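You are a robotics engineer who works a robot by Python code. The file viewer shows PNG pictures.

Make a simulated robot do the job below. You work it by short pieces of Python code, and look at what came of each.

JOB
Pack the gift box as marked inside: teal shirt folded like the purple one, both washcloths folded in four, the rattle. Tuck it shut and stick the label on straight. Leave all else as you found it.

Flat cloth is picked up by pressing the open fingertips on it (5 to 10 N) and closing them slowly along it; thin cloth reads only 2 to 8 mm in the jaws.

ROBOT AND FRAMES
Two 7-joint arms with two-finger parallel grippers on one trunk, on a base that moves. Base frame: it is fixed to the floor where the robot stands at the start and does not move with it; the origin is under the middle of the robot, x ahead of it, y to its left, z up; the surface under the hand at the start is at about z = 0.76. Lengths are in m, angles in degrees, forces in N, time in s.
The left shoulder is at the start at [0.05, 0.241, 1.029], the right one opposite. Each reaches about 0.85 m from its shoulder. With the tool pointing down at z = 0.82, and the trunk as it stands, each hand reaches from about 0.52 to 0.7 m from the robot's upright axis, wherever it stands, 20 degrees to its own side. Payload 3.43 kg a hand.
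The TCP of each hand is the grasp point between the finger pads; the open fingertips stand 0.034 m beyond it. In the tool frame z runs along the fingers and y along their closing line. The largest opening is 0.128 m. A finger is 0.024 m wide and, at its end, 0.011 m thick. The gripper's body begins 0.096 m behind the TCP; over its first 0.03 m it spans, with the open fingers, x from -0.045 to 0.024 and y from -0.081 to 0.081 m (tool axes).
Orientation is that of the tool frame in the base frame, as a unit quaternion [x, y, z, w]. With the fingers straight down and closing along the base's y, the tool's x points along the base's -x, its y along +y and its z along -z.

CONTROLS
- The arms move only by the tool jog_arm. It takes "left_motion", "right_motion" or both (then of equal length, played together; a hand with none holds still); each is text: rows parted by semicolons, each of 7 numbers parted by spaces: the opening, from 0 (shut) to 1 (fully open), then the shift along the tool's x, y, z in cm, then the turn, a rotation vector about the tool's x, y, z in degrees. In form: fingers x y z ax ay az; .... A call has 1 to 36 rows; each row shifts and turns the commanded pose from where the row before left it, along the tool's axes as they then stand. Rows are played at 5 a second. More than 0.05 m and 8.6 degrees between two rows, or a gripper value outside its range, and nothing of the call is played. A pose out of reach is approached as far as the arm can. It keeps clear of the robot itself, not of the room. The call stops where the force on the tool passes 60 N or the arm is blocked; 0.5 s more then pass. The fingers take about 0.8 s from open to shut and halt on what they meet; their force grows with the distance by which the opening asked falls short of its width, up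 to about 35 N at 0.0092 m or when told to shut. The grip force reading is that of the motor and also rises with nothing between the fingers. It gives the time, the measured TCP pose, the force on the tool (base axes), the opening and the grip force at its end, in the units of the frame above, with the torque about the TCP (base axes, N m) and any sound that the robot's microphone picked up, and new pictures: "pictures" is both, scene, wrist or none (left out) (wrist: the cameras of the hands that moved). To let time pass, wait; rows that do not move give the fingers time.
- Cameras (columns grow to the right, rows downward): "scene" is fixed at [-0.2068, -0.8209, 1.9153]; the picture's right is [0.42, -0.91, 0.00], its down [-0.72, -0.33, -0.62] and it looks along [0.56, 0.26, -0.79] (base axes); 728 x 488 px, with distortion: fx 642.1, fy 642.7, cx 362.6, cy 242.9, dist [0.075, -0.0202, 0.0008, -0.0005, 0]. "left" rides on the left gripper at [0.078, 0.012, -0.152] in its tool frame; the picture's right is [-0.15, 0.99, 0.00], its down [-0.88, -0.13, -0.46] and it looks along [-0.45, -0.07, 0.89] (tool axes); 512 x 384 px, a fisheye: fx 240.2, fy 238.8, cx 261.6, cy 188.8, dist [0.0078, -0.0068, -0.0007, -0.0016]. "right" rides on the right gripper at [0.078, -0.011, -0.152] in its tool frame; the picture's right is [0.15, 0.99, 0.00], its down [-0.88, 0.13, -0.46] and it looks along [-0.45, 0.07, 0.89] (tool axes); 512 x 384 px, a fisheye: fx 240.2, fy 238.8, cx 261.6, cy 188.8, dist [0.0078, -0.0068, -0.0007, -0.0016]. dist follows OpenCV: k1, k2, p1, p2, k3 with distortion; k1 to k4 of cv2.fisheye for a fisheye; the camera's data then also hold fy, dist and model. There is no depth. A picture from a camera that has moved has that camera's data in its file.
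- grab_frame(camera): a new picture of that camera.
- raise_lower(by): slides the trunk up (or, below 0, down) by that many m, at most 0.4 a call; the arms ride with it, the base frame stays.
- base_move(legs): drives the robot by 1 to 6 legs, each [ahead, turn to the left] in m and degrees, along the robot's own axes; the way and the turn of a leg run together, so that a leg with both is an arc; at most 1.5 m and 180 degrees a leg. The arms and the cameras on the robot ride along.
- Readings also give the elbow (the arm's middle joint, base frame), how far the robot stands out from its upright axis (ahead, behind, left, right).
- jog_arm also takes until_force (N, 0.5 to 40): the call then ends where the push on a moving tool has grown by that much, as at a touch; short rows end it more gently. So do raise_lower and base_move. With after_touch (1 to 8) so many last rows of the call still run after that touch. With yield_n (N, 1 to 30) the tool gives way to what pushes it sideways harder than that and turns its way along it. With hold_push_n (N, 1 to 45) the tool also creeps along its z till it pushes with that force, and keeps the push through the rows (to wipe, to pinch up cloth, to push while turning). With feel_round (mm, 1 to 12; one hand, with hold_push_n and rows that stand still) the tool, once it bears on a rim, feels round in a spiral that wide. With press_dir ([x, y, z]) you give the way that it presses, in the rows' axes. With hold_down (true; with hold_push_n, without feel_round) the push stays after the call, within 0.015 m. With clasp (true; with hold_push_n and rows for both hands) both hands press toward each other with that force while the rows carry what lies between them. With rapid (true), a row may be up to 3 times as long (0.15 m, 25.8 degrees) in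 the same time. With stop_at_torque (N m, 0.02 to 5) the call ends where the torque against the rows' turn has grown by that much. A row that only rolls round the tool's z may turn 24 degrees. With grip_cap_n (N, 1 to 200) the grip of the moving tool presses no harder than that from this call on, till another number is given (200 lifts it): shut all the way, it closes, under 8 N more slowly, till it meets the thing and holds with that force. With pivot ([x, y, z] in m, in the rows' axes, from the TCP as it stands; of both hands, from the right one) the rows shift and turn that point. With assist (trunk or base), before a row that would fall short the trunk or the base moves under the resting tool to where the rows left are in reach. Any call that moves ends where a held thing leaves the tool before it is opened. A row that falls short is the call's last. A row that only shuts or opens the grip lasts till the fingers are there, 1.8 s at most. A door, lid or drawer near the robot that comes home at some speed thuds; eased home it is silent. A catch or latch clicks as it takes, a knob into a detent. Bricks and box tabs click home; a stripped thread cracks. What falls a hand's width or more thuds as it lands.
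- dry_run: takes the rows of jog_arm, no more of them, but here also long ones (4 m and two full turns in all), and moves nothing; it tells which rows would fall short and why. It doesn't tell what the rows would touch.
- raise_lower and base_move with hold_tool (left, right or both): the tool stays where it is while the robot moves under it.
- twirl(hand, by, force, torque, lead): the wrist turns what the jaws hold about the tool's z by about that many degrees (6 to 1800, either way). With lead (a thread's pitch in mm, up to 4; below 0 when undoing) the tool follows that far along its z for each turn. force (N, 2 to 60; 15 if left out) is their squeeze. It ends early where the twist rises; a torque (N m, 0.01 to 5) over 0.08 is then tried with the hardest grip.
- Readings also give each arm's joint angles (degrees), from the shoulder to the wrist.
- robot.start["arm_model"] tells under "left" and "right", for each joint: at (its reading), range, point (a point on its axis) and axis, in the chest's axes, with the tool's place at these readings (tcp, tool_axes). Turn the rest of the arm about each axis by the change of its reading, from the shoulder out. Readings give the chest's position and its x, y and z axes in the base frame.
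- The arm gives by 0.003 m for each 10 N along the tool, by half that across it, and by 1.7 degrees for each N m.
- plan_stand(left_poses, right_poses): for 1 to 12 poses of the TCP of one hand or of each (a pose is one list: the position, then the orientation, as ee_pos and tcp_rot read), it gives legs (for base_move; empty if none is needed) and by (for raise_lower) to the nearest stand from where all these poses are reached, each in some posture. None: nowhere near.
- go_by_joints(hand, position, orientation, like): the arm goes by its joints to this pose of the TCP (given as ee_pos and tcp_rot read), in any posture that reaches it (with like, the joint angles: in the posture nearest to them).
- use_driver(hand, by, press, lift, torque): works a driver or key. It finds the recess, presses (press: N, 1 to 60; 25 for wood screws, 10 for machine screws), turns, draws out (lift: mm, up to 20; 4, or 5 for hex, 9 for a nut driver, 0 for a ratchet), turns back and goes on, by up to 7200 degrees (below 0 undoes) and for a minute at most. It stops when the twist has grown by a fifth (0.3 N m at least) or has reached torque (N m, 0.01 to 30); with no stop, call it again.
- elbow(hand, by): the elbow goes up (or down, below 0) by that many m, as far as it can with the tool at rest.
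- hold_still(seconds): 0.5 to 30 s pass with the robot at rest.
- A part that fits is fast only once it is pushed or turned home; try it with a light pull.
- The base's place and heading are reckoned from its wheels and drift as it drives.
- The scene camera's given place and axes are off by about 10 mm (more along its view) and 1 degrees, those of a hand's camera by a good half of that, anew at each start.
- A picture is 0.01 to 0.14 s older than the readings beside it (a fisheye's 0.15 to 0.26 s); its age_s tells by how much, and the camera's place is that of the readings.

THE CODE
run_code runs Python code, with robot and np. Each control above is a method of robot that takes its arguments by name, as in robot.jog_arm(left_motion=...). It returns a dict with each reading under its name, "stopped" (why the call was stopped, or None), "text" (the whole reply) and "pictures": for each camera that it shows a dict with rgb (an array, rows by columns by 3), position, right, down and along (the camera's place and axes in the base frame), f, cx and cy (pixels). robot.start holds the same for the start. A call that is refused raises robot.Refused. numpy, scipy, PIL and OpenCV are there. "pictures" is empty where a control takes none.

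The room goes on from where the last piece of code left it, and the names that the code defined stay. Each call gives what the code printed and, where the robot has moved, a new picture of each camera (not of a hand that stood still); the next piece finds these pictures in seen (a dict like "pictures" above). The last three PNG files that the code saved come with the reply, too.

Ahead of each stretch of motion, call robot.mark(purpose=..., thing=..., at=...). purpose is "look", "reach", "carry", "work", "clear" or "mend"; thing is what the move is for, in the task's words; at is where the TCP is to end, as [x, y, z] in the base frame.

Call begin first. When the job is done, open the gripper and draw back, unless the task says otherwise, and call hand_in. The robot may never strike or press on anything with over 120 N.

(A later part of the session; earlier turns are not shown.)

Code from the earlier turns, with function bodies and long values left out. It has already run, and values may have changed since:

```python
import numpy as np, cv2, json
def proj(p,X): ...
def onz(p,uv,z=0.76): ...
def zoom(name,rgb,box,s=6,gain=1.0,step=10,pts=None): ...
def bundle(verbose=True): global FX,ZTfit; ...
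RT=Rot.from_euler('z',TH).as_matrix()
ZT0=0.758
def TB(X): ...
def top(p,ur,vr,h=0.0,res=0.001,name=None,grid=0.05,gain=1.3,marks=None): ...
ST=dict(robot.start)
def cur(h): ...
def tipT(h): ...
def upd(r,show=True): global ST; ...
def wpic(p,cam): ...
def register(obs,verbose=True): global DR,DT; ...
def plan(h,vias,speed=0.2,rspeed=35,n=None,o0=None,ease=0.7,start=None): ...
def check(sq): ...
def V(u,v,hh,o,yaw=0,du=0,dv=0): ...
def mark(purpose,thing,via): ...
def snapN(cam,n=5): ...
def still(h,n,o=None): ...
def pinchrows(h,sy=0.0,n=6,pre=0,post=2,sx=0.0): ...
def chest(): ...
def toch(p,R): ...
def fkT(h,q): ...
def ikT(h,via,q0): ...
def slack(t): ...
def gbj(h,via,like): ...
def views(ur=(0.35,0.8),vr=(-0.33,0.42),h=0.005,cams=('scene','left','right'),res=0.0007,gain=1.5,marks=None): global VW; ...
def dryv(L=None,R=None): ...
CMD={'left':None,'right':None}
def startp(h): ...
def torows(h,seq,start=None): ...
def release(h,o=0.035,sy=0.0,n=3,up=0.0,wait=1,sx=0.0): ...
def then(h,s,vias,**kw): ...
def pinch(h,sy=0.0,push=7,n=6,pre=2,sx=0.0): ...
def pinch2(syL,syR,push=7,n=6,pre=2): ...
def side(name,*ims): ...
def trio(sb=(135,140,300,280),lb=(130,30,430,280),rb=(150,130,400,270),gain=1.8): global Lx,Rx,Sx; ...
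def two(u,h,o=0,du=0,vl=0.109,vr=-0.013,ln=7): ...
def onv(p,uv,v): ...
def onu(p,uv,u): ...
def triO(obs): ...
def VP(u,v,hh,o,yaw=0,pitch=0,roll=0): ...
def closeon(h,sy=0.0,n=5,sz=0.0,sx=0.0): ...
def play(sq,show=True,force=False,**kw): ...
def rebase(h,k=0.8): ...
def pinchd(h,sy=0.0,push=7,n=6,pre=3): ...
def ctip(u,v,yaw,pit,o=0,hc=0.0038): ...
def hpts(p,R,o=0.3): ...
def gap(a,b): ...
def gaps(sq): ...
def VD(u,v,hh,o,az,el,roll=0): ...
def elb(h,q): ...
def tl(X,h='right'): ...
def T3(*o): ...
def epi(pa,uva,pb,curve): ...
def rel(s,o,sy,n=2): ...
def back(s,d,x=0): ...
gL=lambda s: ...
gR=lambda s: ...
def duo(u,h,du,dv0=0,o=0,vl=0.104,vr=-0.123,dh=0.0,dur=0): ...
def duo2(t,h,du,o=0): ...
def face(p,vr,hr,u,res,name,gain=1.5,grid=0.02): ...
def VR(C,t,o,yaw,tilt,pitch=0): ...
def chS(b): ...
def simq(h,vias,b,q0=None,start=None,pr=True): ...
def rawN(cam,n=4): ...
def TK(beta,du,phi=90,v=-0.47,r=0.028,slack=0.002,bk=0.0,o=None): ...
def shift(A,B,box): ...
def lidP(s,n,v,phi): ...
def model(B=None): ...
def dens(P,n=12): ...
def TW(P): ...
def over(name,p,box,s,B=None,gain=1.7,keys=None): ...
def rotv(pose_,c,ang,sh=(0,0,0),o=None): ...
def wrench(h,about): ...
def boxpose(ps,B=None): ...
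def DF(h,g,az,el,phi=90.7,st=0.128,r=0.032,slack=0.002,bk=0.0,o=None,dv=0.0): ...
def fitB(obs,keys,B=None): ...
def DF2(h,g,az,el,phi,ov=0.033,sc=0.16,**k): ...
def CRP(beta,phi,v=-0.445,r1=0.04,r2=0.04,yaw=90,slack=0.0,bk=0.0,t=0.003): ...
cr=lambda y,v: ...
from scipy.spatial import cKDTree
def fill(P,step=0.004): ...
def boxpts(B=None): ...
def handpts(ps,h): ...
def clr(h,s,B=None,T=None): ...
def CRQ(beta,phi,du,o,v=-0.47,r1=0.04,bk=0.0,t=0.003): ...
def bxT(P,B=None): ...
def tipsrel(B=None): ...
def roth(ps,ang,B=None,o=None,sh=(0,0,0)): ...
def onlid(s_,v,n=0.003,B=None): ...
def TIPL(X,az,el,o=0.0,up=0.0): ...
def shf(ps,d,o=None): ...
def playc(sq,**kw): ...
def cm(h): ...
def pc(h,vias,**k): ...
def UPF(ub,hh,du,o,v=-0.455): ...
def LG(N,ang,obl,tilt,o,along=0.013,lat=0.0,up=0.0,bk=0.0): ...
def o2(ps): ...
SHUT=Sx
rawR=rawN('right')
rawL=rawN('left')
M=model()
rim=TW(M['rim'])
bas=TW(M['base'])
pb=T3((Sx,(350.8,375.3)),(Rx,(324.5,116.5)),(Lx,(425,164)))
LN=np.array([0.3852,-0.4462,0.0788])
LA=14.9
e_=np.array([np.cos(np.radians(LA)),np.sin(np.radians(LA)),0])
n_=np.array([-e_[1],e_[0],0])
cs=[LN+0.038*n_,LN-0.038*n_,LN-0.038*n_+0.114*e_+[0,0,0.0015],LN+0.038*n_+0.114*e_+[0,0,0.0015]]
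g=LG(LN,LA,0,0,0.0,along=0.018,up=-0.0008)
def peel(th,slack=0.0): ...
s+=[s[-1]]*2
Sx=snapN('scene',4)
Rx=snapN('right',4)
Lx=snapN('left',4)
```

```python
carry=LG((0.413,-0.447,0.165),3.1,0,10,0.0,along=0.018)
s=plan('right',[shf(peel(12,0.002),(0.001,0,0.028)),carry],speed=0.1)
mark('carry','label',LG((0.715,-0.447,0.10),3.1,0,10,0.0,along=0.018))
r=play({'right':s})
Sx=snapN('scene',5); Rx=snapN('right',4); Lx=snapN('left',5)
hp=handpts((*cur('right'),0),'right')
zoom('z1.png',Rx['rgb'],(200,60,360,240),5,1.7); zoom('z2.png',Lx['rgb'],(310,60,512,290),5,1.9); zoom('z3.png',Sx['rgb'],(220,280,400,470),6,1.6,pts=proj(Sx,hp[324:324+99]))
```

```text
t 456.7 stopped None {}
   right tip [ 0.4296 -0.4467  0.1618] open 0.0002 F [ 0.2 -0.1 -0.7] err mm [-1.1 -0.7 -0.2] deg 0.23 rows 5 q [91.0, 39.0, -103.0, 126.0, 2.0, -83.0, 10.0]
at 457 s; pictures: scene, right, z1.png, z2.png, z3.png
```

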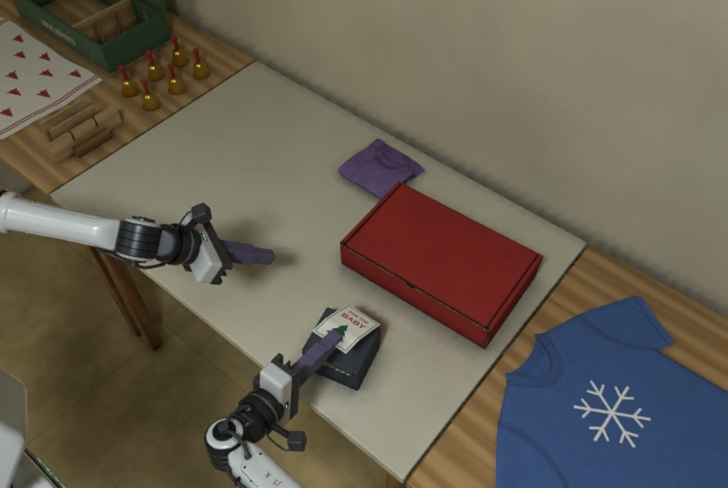

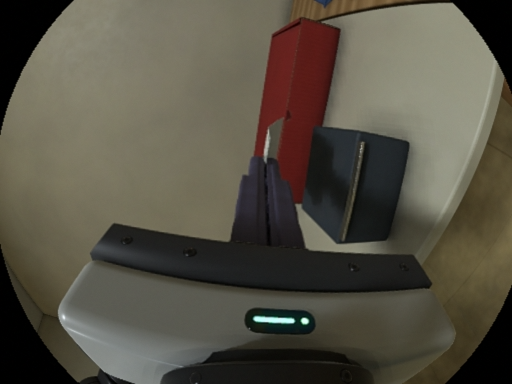

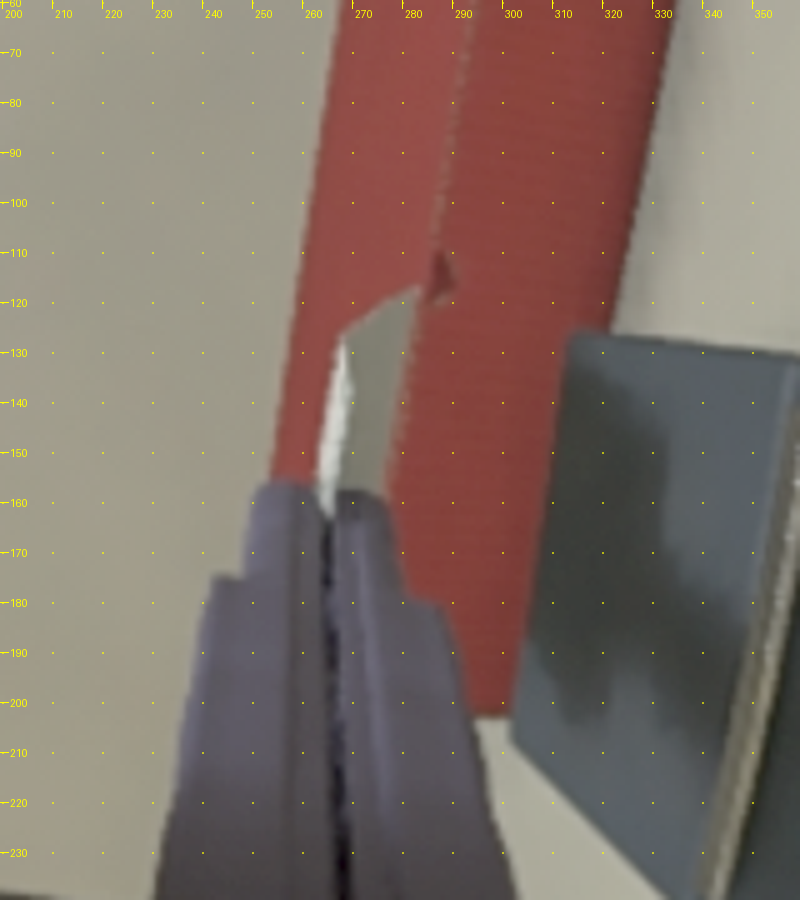

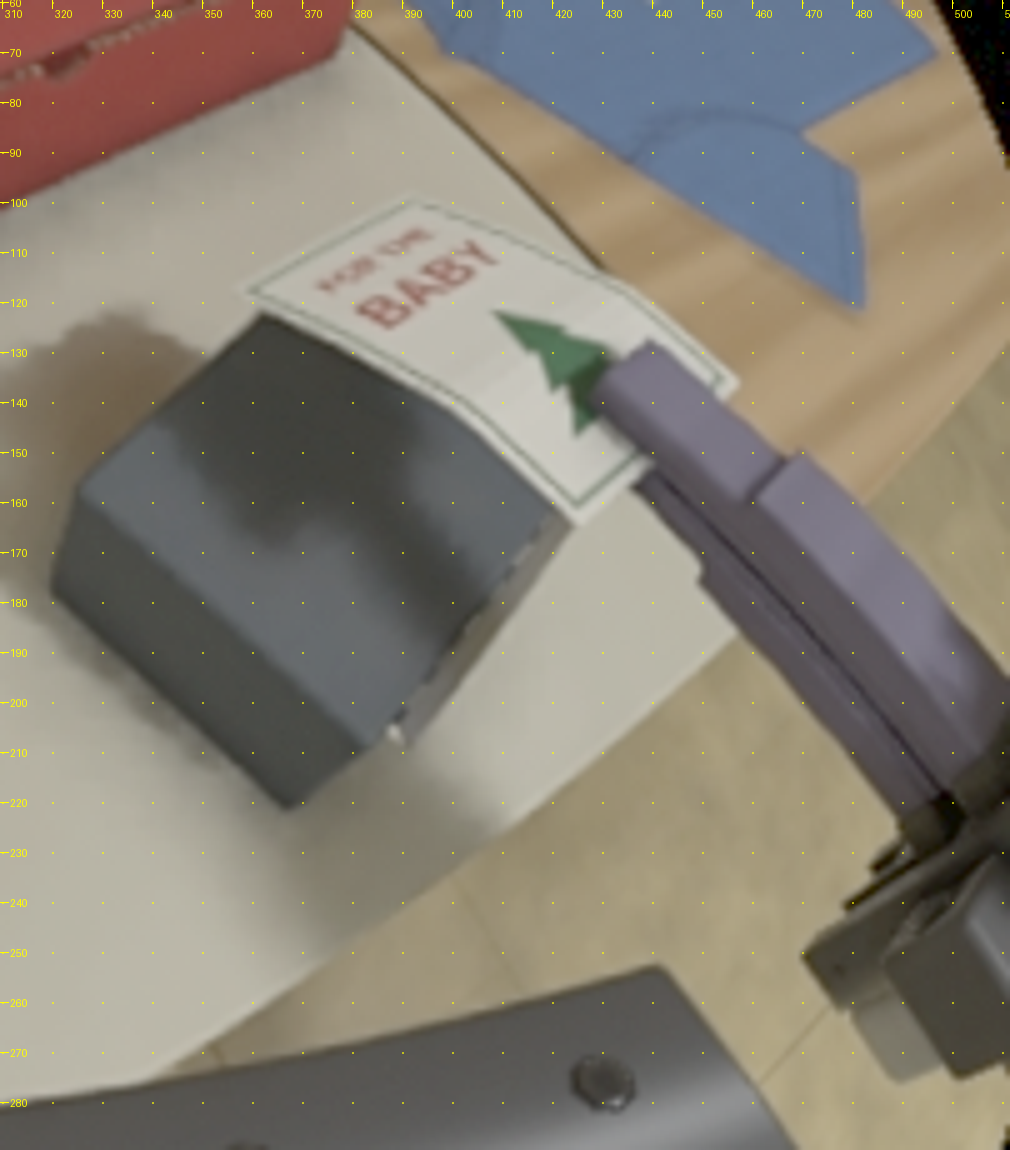

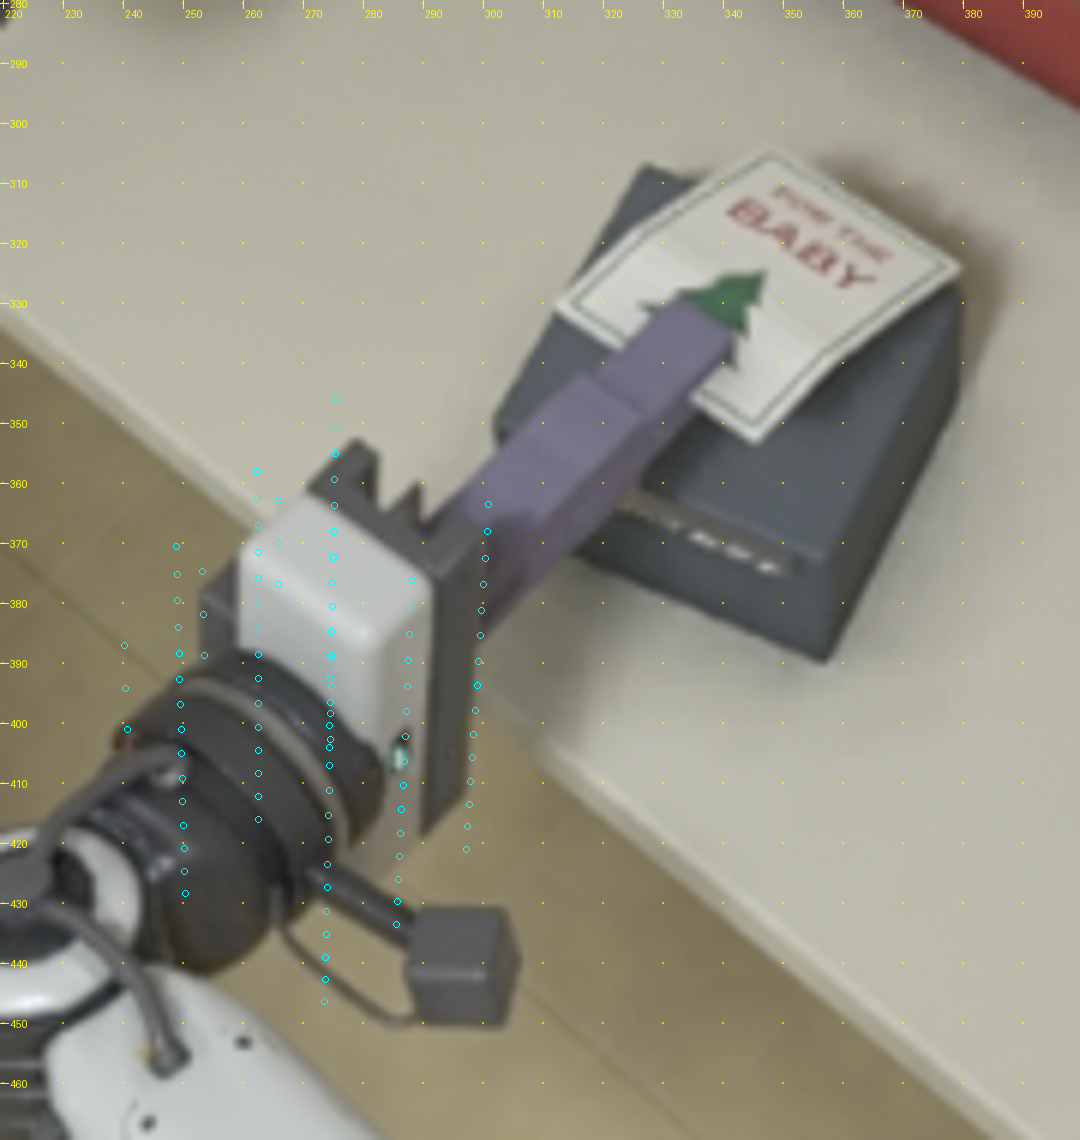

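```python
nl=T3((Sx,(312,330.3)),(Lx,(424.8,164.7))); nr=T3((Sx,(345.3,353.3)),(Lx,(457.5,136))); fl=T3((Sx,(348,304)),(Lx,(356.8,117.5))); fr=T3((Sx,(380,324)),(Lx,(391.5,98.5)),(Rx,(283.7,116.7)))
kl=T3((Sx,(324,318)),(Lx,(399,143))); kr=T3((Sx,(357,340)),(Lx,(436,116.5)))
ang=lambda a,b: round(float(np.degrees(np.arctan2(b[1]-a[1],b[0]-a[0]))),2)
print('sides',ang(nl,fl),ang(nr,fr),'ends',ang(nr,nl)-90,ang(fr,fl)-90)
print([tl(TW(p)[0]).tolist() for p in(nl,nr,kl,kr,fl,fr)])
print('disp',T3((Sx,(379.7,328)),(Lx,(370.5,114.3))) if False else TB(onz(SHUT,(379.7,328),ZT0+0.08)),TB(onz(Sx,(327,306.7),ZT0+0.08)))
print('box',[ang(a,b) for a,b in[(TB(onz(SHUT,p,ZT0+0.079))[0],TB(onz(SHUT,q,ZT0+0.079))[0]) for p,q in[((340,241),(397.8,180.5)),((489.3,330.5),(543,255)),((489.3,330.5),(340,241)),((543,255),(397.8,180.5))]]])
```

```text
[ 0.4106 -0.4079  0.1661] [0.5 0.9]
[ 0.414  -0.4839  0.1667] [0.1 0.1]
[ 0.5135 -0.4043  0.1256] [0.3 0.5]
[ 0.5183 -0.478   0.1257] [0.5 0.5 0.8]
[ 0.447 -0.404  0.158] [0.4 0.6]
[ 0.4499 -0.4809  0.1616] [0.3 0.4]
sides 2.03 3.25 ends 2.5900000000000034 3.7099999999999937
[[-0.0398, -0.0012, -0.0173], [0.0362, -0.0019, -0.0182], [-0.0417, 0.0004, 0.02], [0.0352, -0.0031, 0.0181], [-0.0377, 0.021, 0.091], [0.0362, 0.0207, 0.0917]]
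disp [[ 0.53331126 -0.46763437  0.08      ]] [[ 0.50482955 -0.35616559  0.08      ]]
box [3.49, 3.08, 92.51, 93.36]
at 457 s; pictures: none, as the robot has not moved
```

```python
r=upd(robot.base_move(legs=[[0.30,0]])); CMD['left']=CMD['right']=None
rawR=rawN('right'); rawL=rawN('left'); Sx=snapN('scene',6)
Rx=wpic(rawR,'right'); Lx=wpic(rawL,'left')
M=model(); rim=TW(M['rim']); bas=TW(M['base'])
zoom('z1.png',rawR['rgb'],(220,0,480,260),4,1.7,pts=proj(Rx,np.r_[rim,bas]))
zoom('z2.png',rawL['rgb'],(200,40,512,290),4,1.9,pts=proj(Lx,np.r_[rim,bas]))
zoom('z3.png',Sx['rgb'],(325,160,560,360),5,1.7)
```

```text
t 458.9 stopped None
  left tip [ 0.7646 -0.254   0.1909] open 0.0001 grip 27.9 F [0.3, 0.1, 0.0] q [128.8, 32.3, -122.8, 100.8, -100.1, 39.6, 56.6]
  right tip [ 0.7273 -0.4503  0.1612] open 0.0002 grip 6.0 F [0.6, 0.4, -0.3] q [91.1, 38.7, -103.5, 125.6, 1.8, -82.7, 10.1]
at 459 s; pictures: scene, right, left, z1.png, z2.png, z3.png
```

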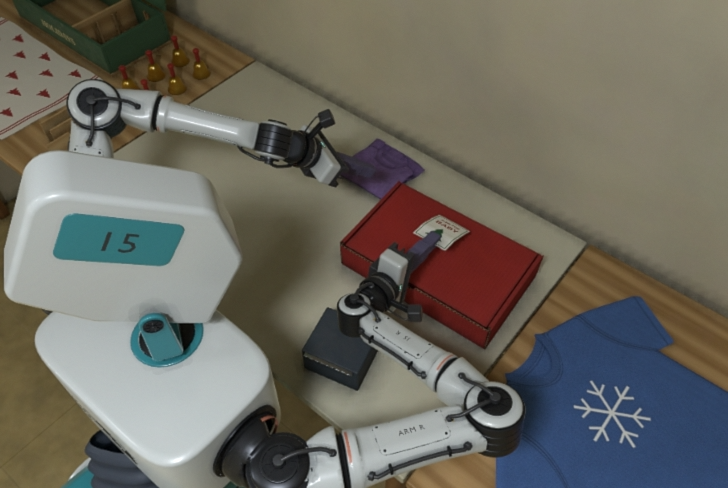

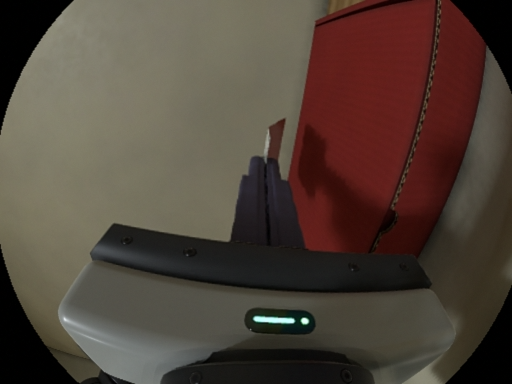

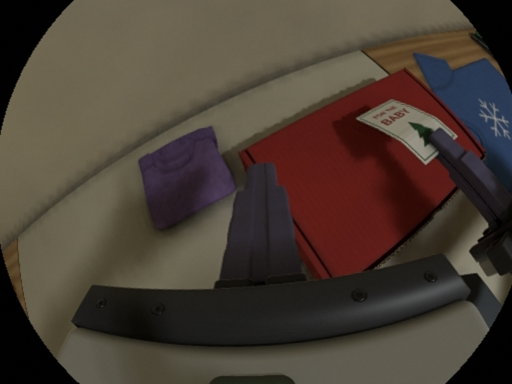

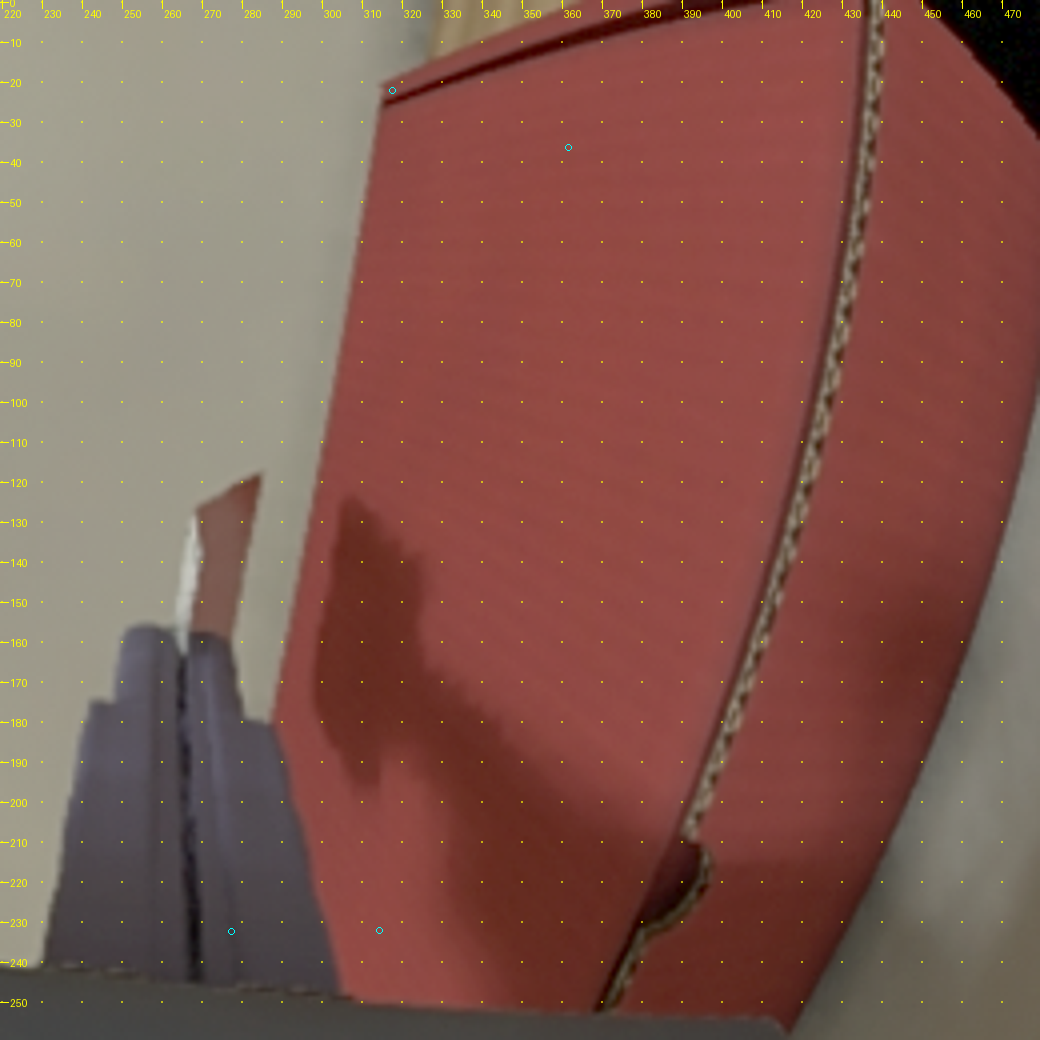

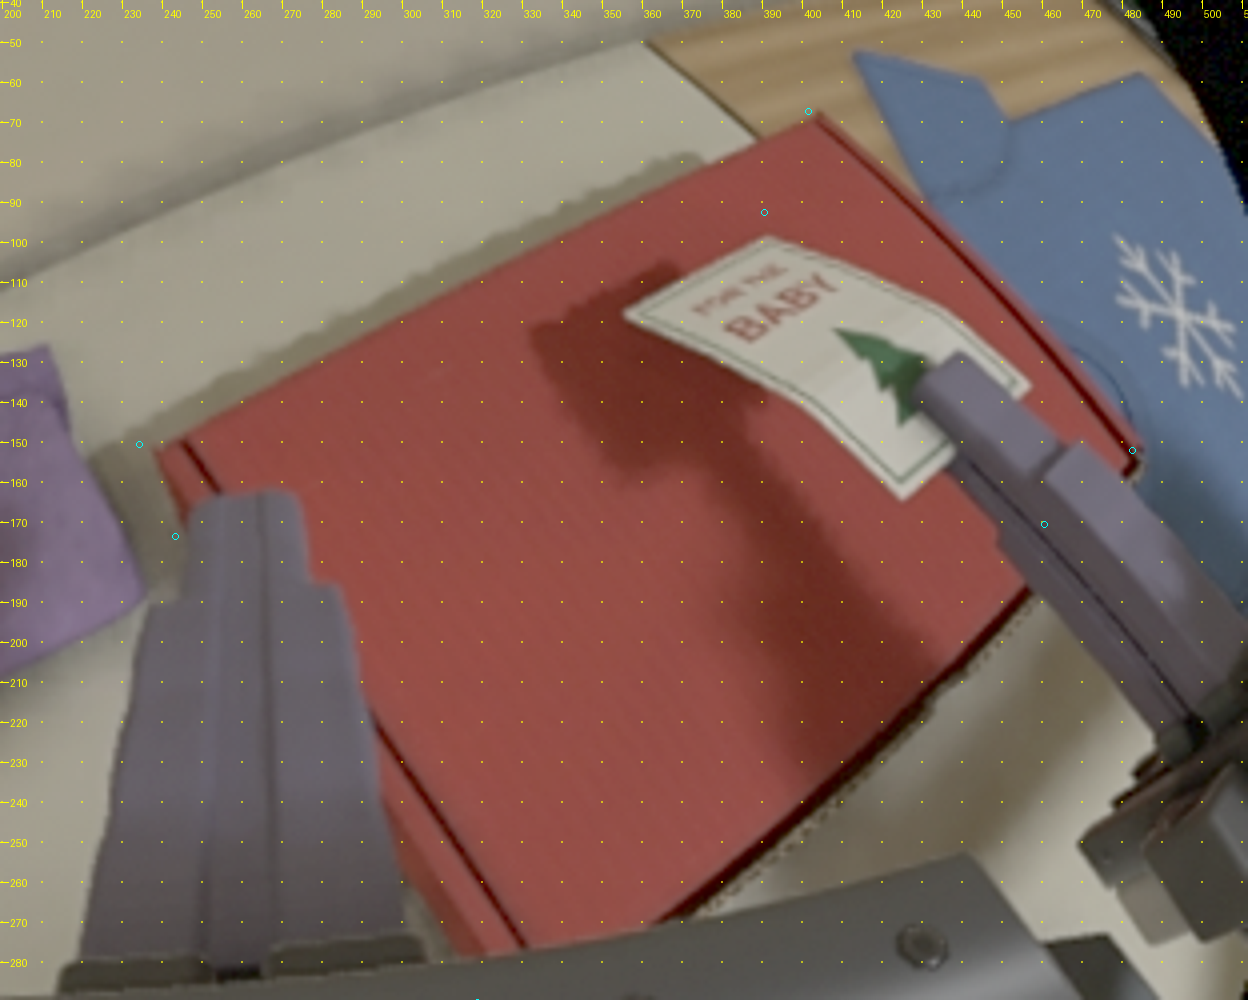

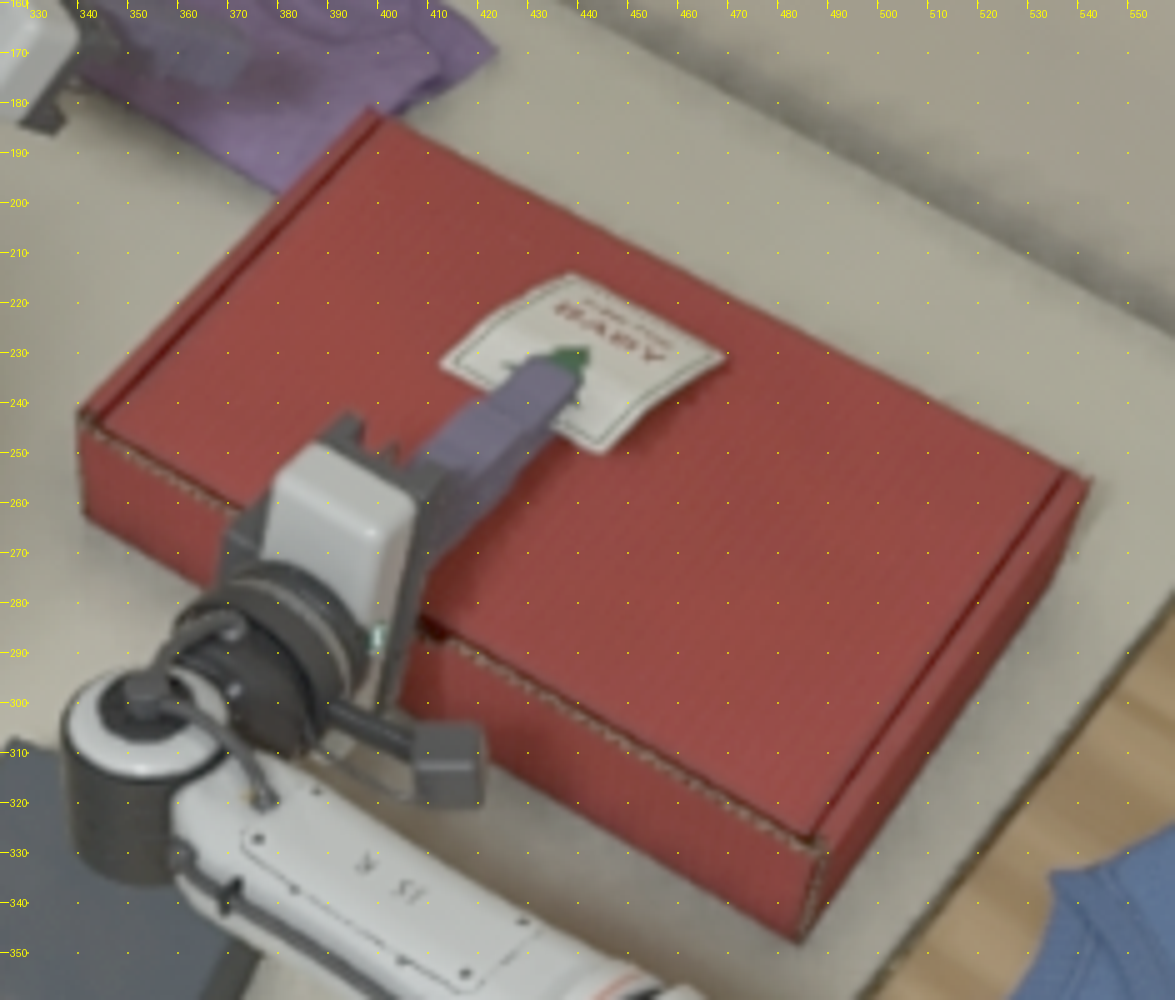

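```python
register([(rawL,'left',rim[0],(238,152)),(rawL,'left',rim[3],(405,67.5)),(rawL,'left',rim[2],(485.5,153)),(rawR,'right',rim[3],(315,20.5))])
Rx=wpic(rawR,'right'); Lx=wpic(rawL,'left'); print(tipT('right'),np.degrees(np.arctan2(*(cur('right')[1][:,2]@RT)[1::-1])))
nl=T3((Sx,(412,232)),(Lx,(425,164.7))); nr=T3((Sx,(444.5,250.5)),(Lx,(457.7,135.7))); fl=T3((Sx,(438.3,213.7)),(Lx,(354.7,117.7))); fr=T3((Sx,(470,231)),(Lx,(391.3,98)),(Rx,(285,117.3)))
print('sides',ang(nl,fl),ang(nr,fr),'ends',ang(nr,nl)-90,ang(fr,fl)-90)
print([tl(TW(p)[0]).tolist() for p in(nl,nr,fl,fr)])
# box edges in the right camera, on the lid plane
P=[TB(onz(Rx,uv,ZT0+0.079))[0] for uv in[(439.5,5),(432,85),(420,130),(405,175),(374,245)]]; P=np.array(P); k=np.polyfit(P[:,1],P[:,0],1); print('front edge (right cam)',-np.degrees(np.arctan(k[0])),np.polyval(k,-0.45))
P=np.array([TB(onz(Rx,uv,ZT0+0.081))[0] for uv in[(314,30),(304,90),(296,135),(288,178)]]); k=np.polyfit(P[:,1],P[:,0],1); print('rear edge (right cam)',-np.degrees(np.arctan(k[0])),np.polyval(k,-0.45))
print('lid centre',bxT((0.749,-0.444,0.08)))
```

```text
shift mm [13.5  7.7] deg 0.96 res [-0.   0.1 -1.6  0.4 -1.2 -0.6  3.7 -0.4]
[ 0.73125513 -0.44616214  0.16121818] 2.251897888214137
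[ 0.7101 -0.4085  0.1623] [0.3 0.6]
[ 0.7131 -0.4861  0.1627] [0.5 0.8]
[ 0.815  -0.4034  0.1217] [0.4 0.6]
[ 0.8179 -0.48    0.1231] [1.4 0.6 2.1]
sides 2.78 3.32 ends 2.219999999999999 2.1299999999999955
[[-0.0384, 0.0025, -0.0196], [0.0392, 0.0019, -0.0197], [-0.0393, 0.0242, 0.0909], [0.0373, 0.0226, 0.0905]]
front edge (right cam) 2.60291824832233 0.6582965360756415
rear edge (right cam) 3.937726649153312 0.8867115283544252
lid centre [[ 0.77190435 -0.44417247  0.08      ]]
at 459 s; pictures: none, as the robot has not moved
```

```python
AZ=2.7; eb=np.array([np.cos(np.radians(3.1)),np.sin(np.radians(3.1)),0]); CEN=np.array([0.772,-0.4442,0])
def LT(x,hh,tau,o=0.0):
    X=CEN+x*eb; return VD(X[0],X[1],hh,o,AZ,tau,90)
vR=[LT(-0.0262,0.138,13),LT(-0.0257,0.1243,14),LT(-0.0315,0.111,18),LT(-0.0355,0.0955,24)]
sR=plan('right',vR,speed=0.06,rspeed=15)
S3=CEN+0.038*eb+[0,0,0.081]
sL=plan('left',[TIPL(S3+[-0.012,0.045,0],-48,45,up=0.06)],n=len(sR))
sq={'left':sL,'right':sR}
hg=lambda a,b: round(float(cKDTree(handpts(a,'left')).query(handpts(b,'right'))[0].min()),3)
print(len(sR),[hg(a,b) for a,b in zip(sL,sR)],hg(TIPL(S3,-52,45),sR[-1]),check({'left':sL+[TIPL(S3,-52,45,up=0.02),TIPL(S3,-52,45,up=-0.008)]}))
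print([TB(x[0]+0.034*x[1][:,2]).round(3).tolist() for x in sR])
def lowest(ps):
    P=TB(handpts(ps,'right')); m=(P[:,0]<0.54)&(P[:,0]>0.40); return round(float(P[m,2].min()),3)
print([lowest(x) for x in sR])
mark('carry','label',sR[-1])
r=play(sq)
Sx=snapN('scene',6); Rx=snapN('right',4); Lx=snapN('left',4)
zoom('z1.png',Sx['rgb'],(380,190,500,300),8,1.6); zoom('z2.png',Rx['rgb'],(200,60,360,240),5,1.7); top(Lx,(0.64,0.90),(-0.60,-0.30),0.0805,0.0003,'o1.png',grid=0.02,gain=1.7)
```

```text
9 [0.132, 0.121, 0.108, 0.097, 0.087, 0.077, 0.065, 0.054, 0.05] 0.03 every row is in reach
[[[0.735, -0.446, 0.158]], [[0.742, -0.446, 0.15]], [[0.746, -0.446, 0.14]], [[0.746, -0.446, 0.129]], [[0.745, -0.446, 0.119]], [[0.741, -0.446, 0.111]], [[0.738, -0.446, 0.104]], [[0.737, -0.446, 0.098]], [[0.737, -0.446, 0.096]]]
[0.111, 0.107, 0.146, 0.138, 0.09, 0.091, 0.093, 0.096, 0.097]
t 461.9 stopped None {}
   left tip [ 0.8042 -0.4032  0.1482] open 0.0001 F [ 0.1 -0.9 -0.2] err mm [ 0.5  0.2 -1.3] deg 0.23 rows 9 q [108.0, 13.0, -106.0, 68.0, -74.0, 41.0, 7.0]
   right tip [ 0.7358 -0.4475  0.0964] open 0.0002 F [1.2 0.  0.1] err mm [-0.8 -1.3  0.8] deg 0.18 rows 9 q [90.0, 38.0, -103.0, 121.0, 16.0, -76.0, 6.0]
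at 462 s; pictures: scene, right, left, z1.png, z2.png, o1.png
```

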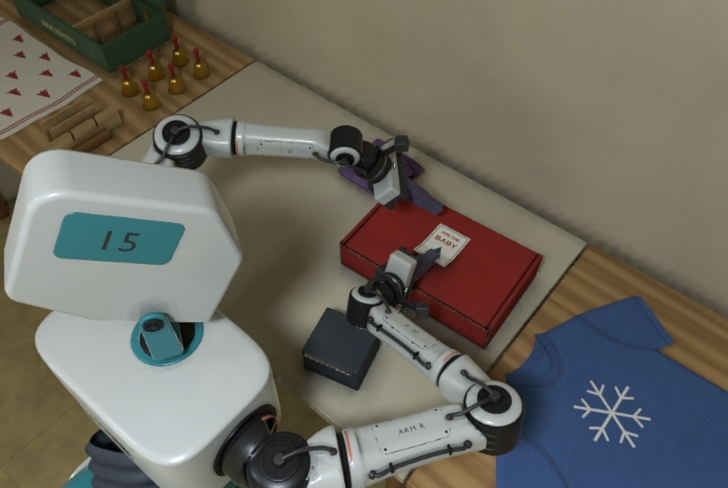

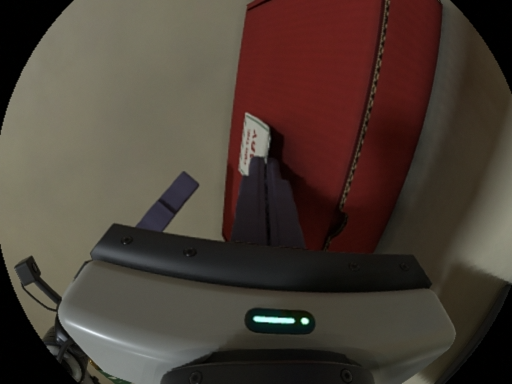

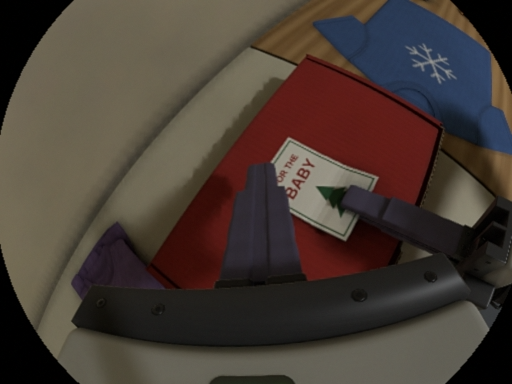

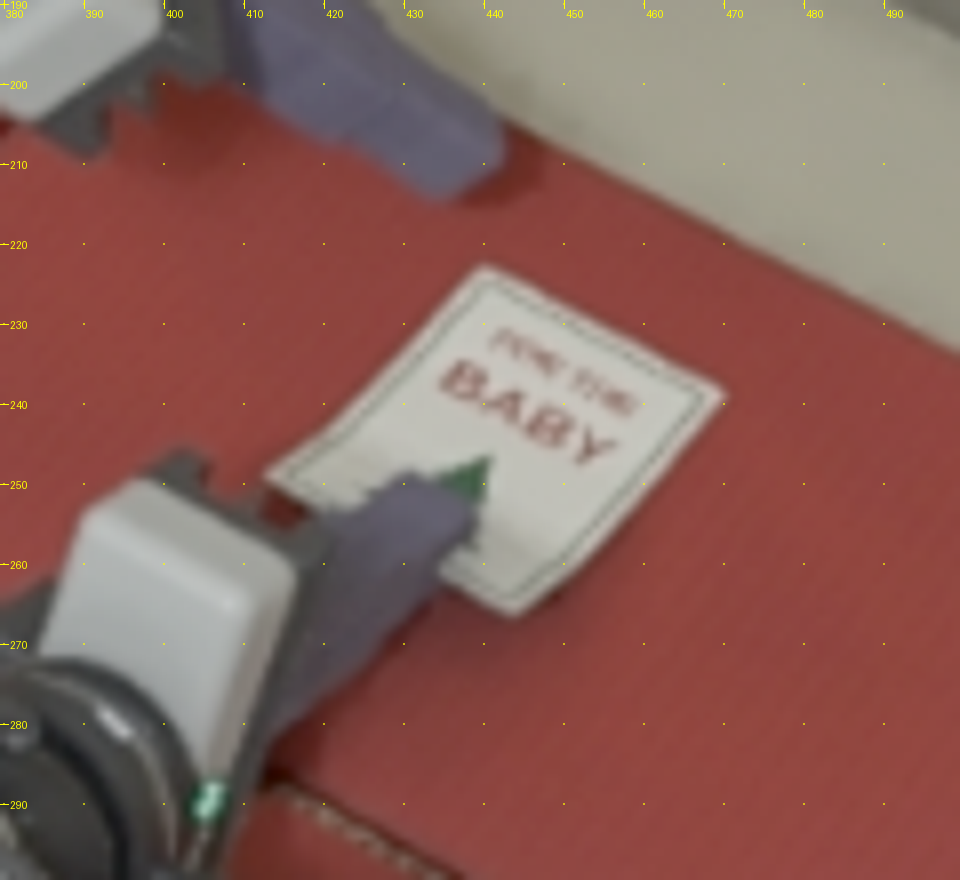

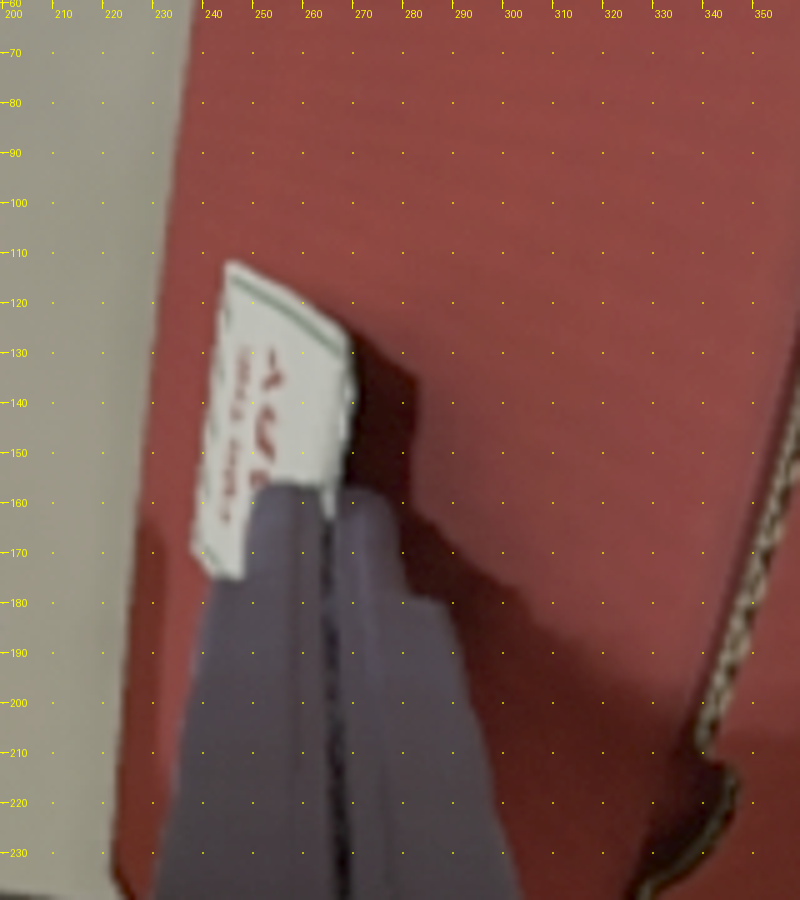

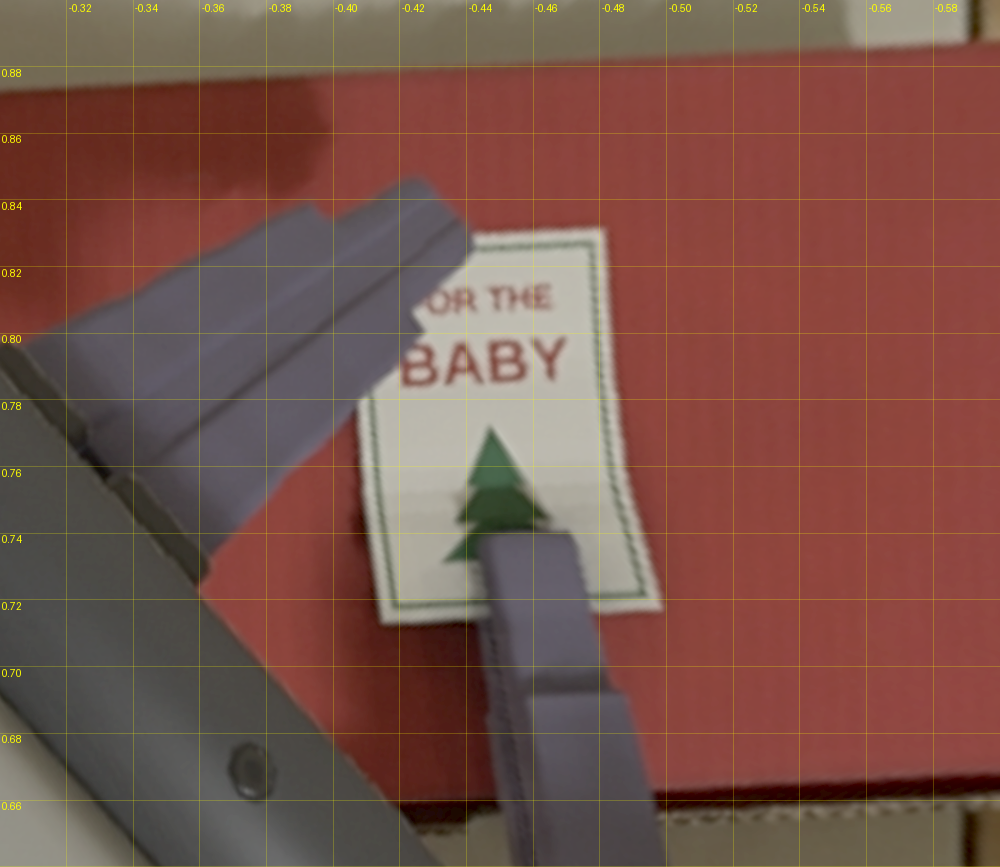

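```python
S3=np.array([0.810,-0.443,0.081])
s=plan('left',[TIPL(S3,-52,45,up=0.02),TIPL(S3,-52,45,up=0.004)],speed=0.12); s=then('left',s,[TIPL(S3,-52,45,up=-0.0065)],n=2,ease=0); s+=[s[-1]]*2
mark('work','label (press down)',TIPL(S3,-52,45))
r=playc({'left':s})
if r['stopped'] is None and np.linalg.norm(ST['left_wrist_force'])>4:
    c=cm('right'); s=rel([c],0.014,-0.007,2)[1:-1]
    out=VD(0.655,-0.47,0.15,0.02,8,32,90)
    s=then('right',s,[shf(s[-1],(-0.028,-0.0015,0.006)),out],speed=0.1)
    print([lowest(x) for x in s],[hg((*cur('left'),0),x) for x in s])
    mark('clear','label',out)
    r=playc({'right':s})
Sx=snapN('scene',6); Rx=snapN('right',4); Lx=snapN('left',4)
zoom('z1.png',Sx['rgb'],(380,190,500,300),8,1.6); zoom('z2.png',Rx['rgb'],(180,60,360,240),5,1.7); top(Lx,(0.64,0.90),(-0.60,-0.30),0.0805,0.0003,'o1.png',grid=0.02,gain=1.7)
```

```text
t 463.9 stopped None {'left_mean force': [-3.3, 1.7, 10.8], 'right_mean force': [2.7, 0.3, -0.4]}
   left tip [ 0.816  -0.4485  0.0905] open 0.0001 grip 27.5 F [-2.6  2.3 10.6] err mm [0.6 1.3 7.2] q [98.0, 5.0, -104.0, 56.0, -74.0, 38.0, -3.0]
[0.1, 0.104, 0.104, 0.104, 0.096, 0.106, 0.107, 0.123, 0.141, 0.149] [0.028, 0.026, 0.026, 0.026, 0.027, 0.031, 0.035, 0.038, 0.044, 0.048]
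t 467.7 stopped None {}
   right tip [ 0.6538 -0.4685  0.1494] open 0.0194 grip 0.1 F [-0.1  0.1  0. ] err mm [-1.2  1.6 -0.6] q [102.0, 51.0, -96.0, 137.0, 39.0, -77.0, -4.0]
at 468 s; pictures: scene, right, left, z1.png, z2.png, o1.png
```

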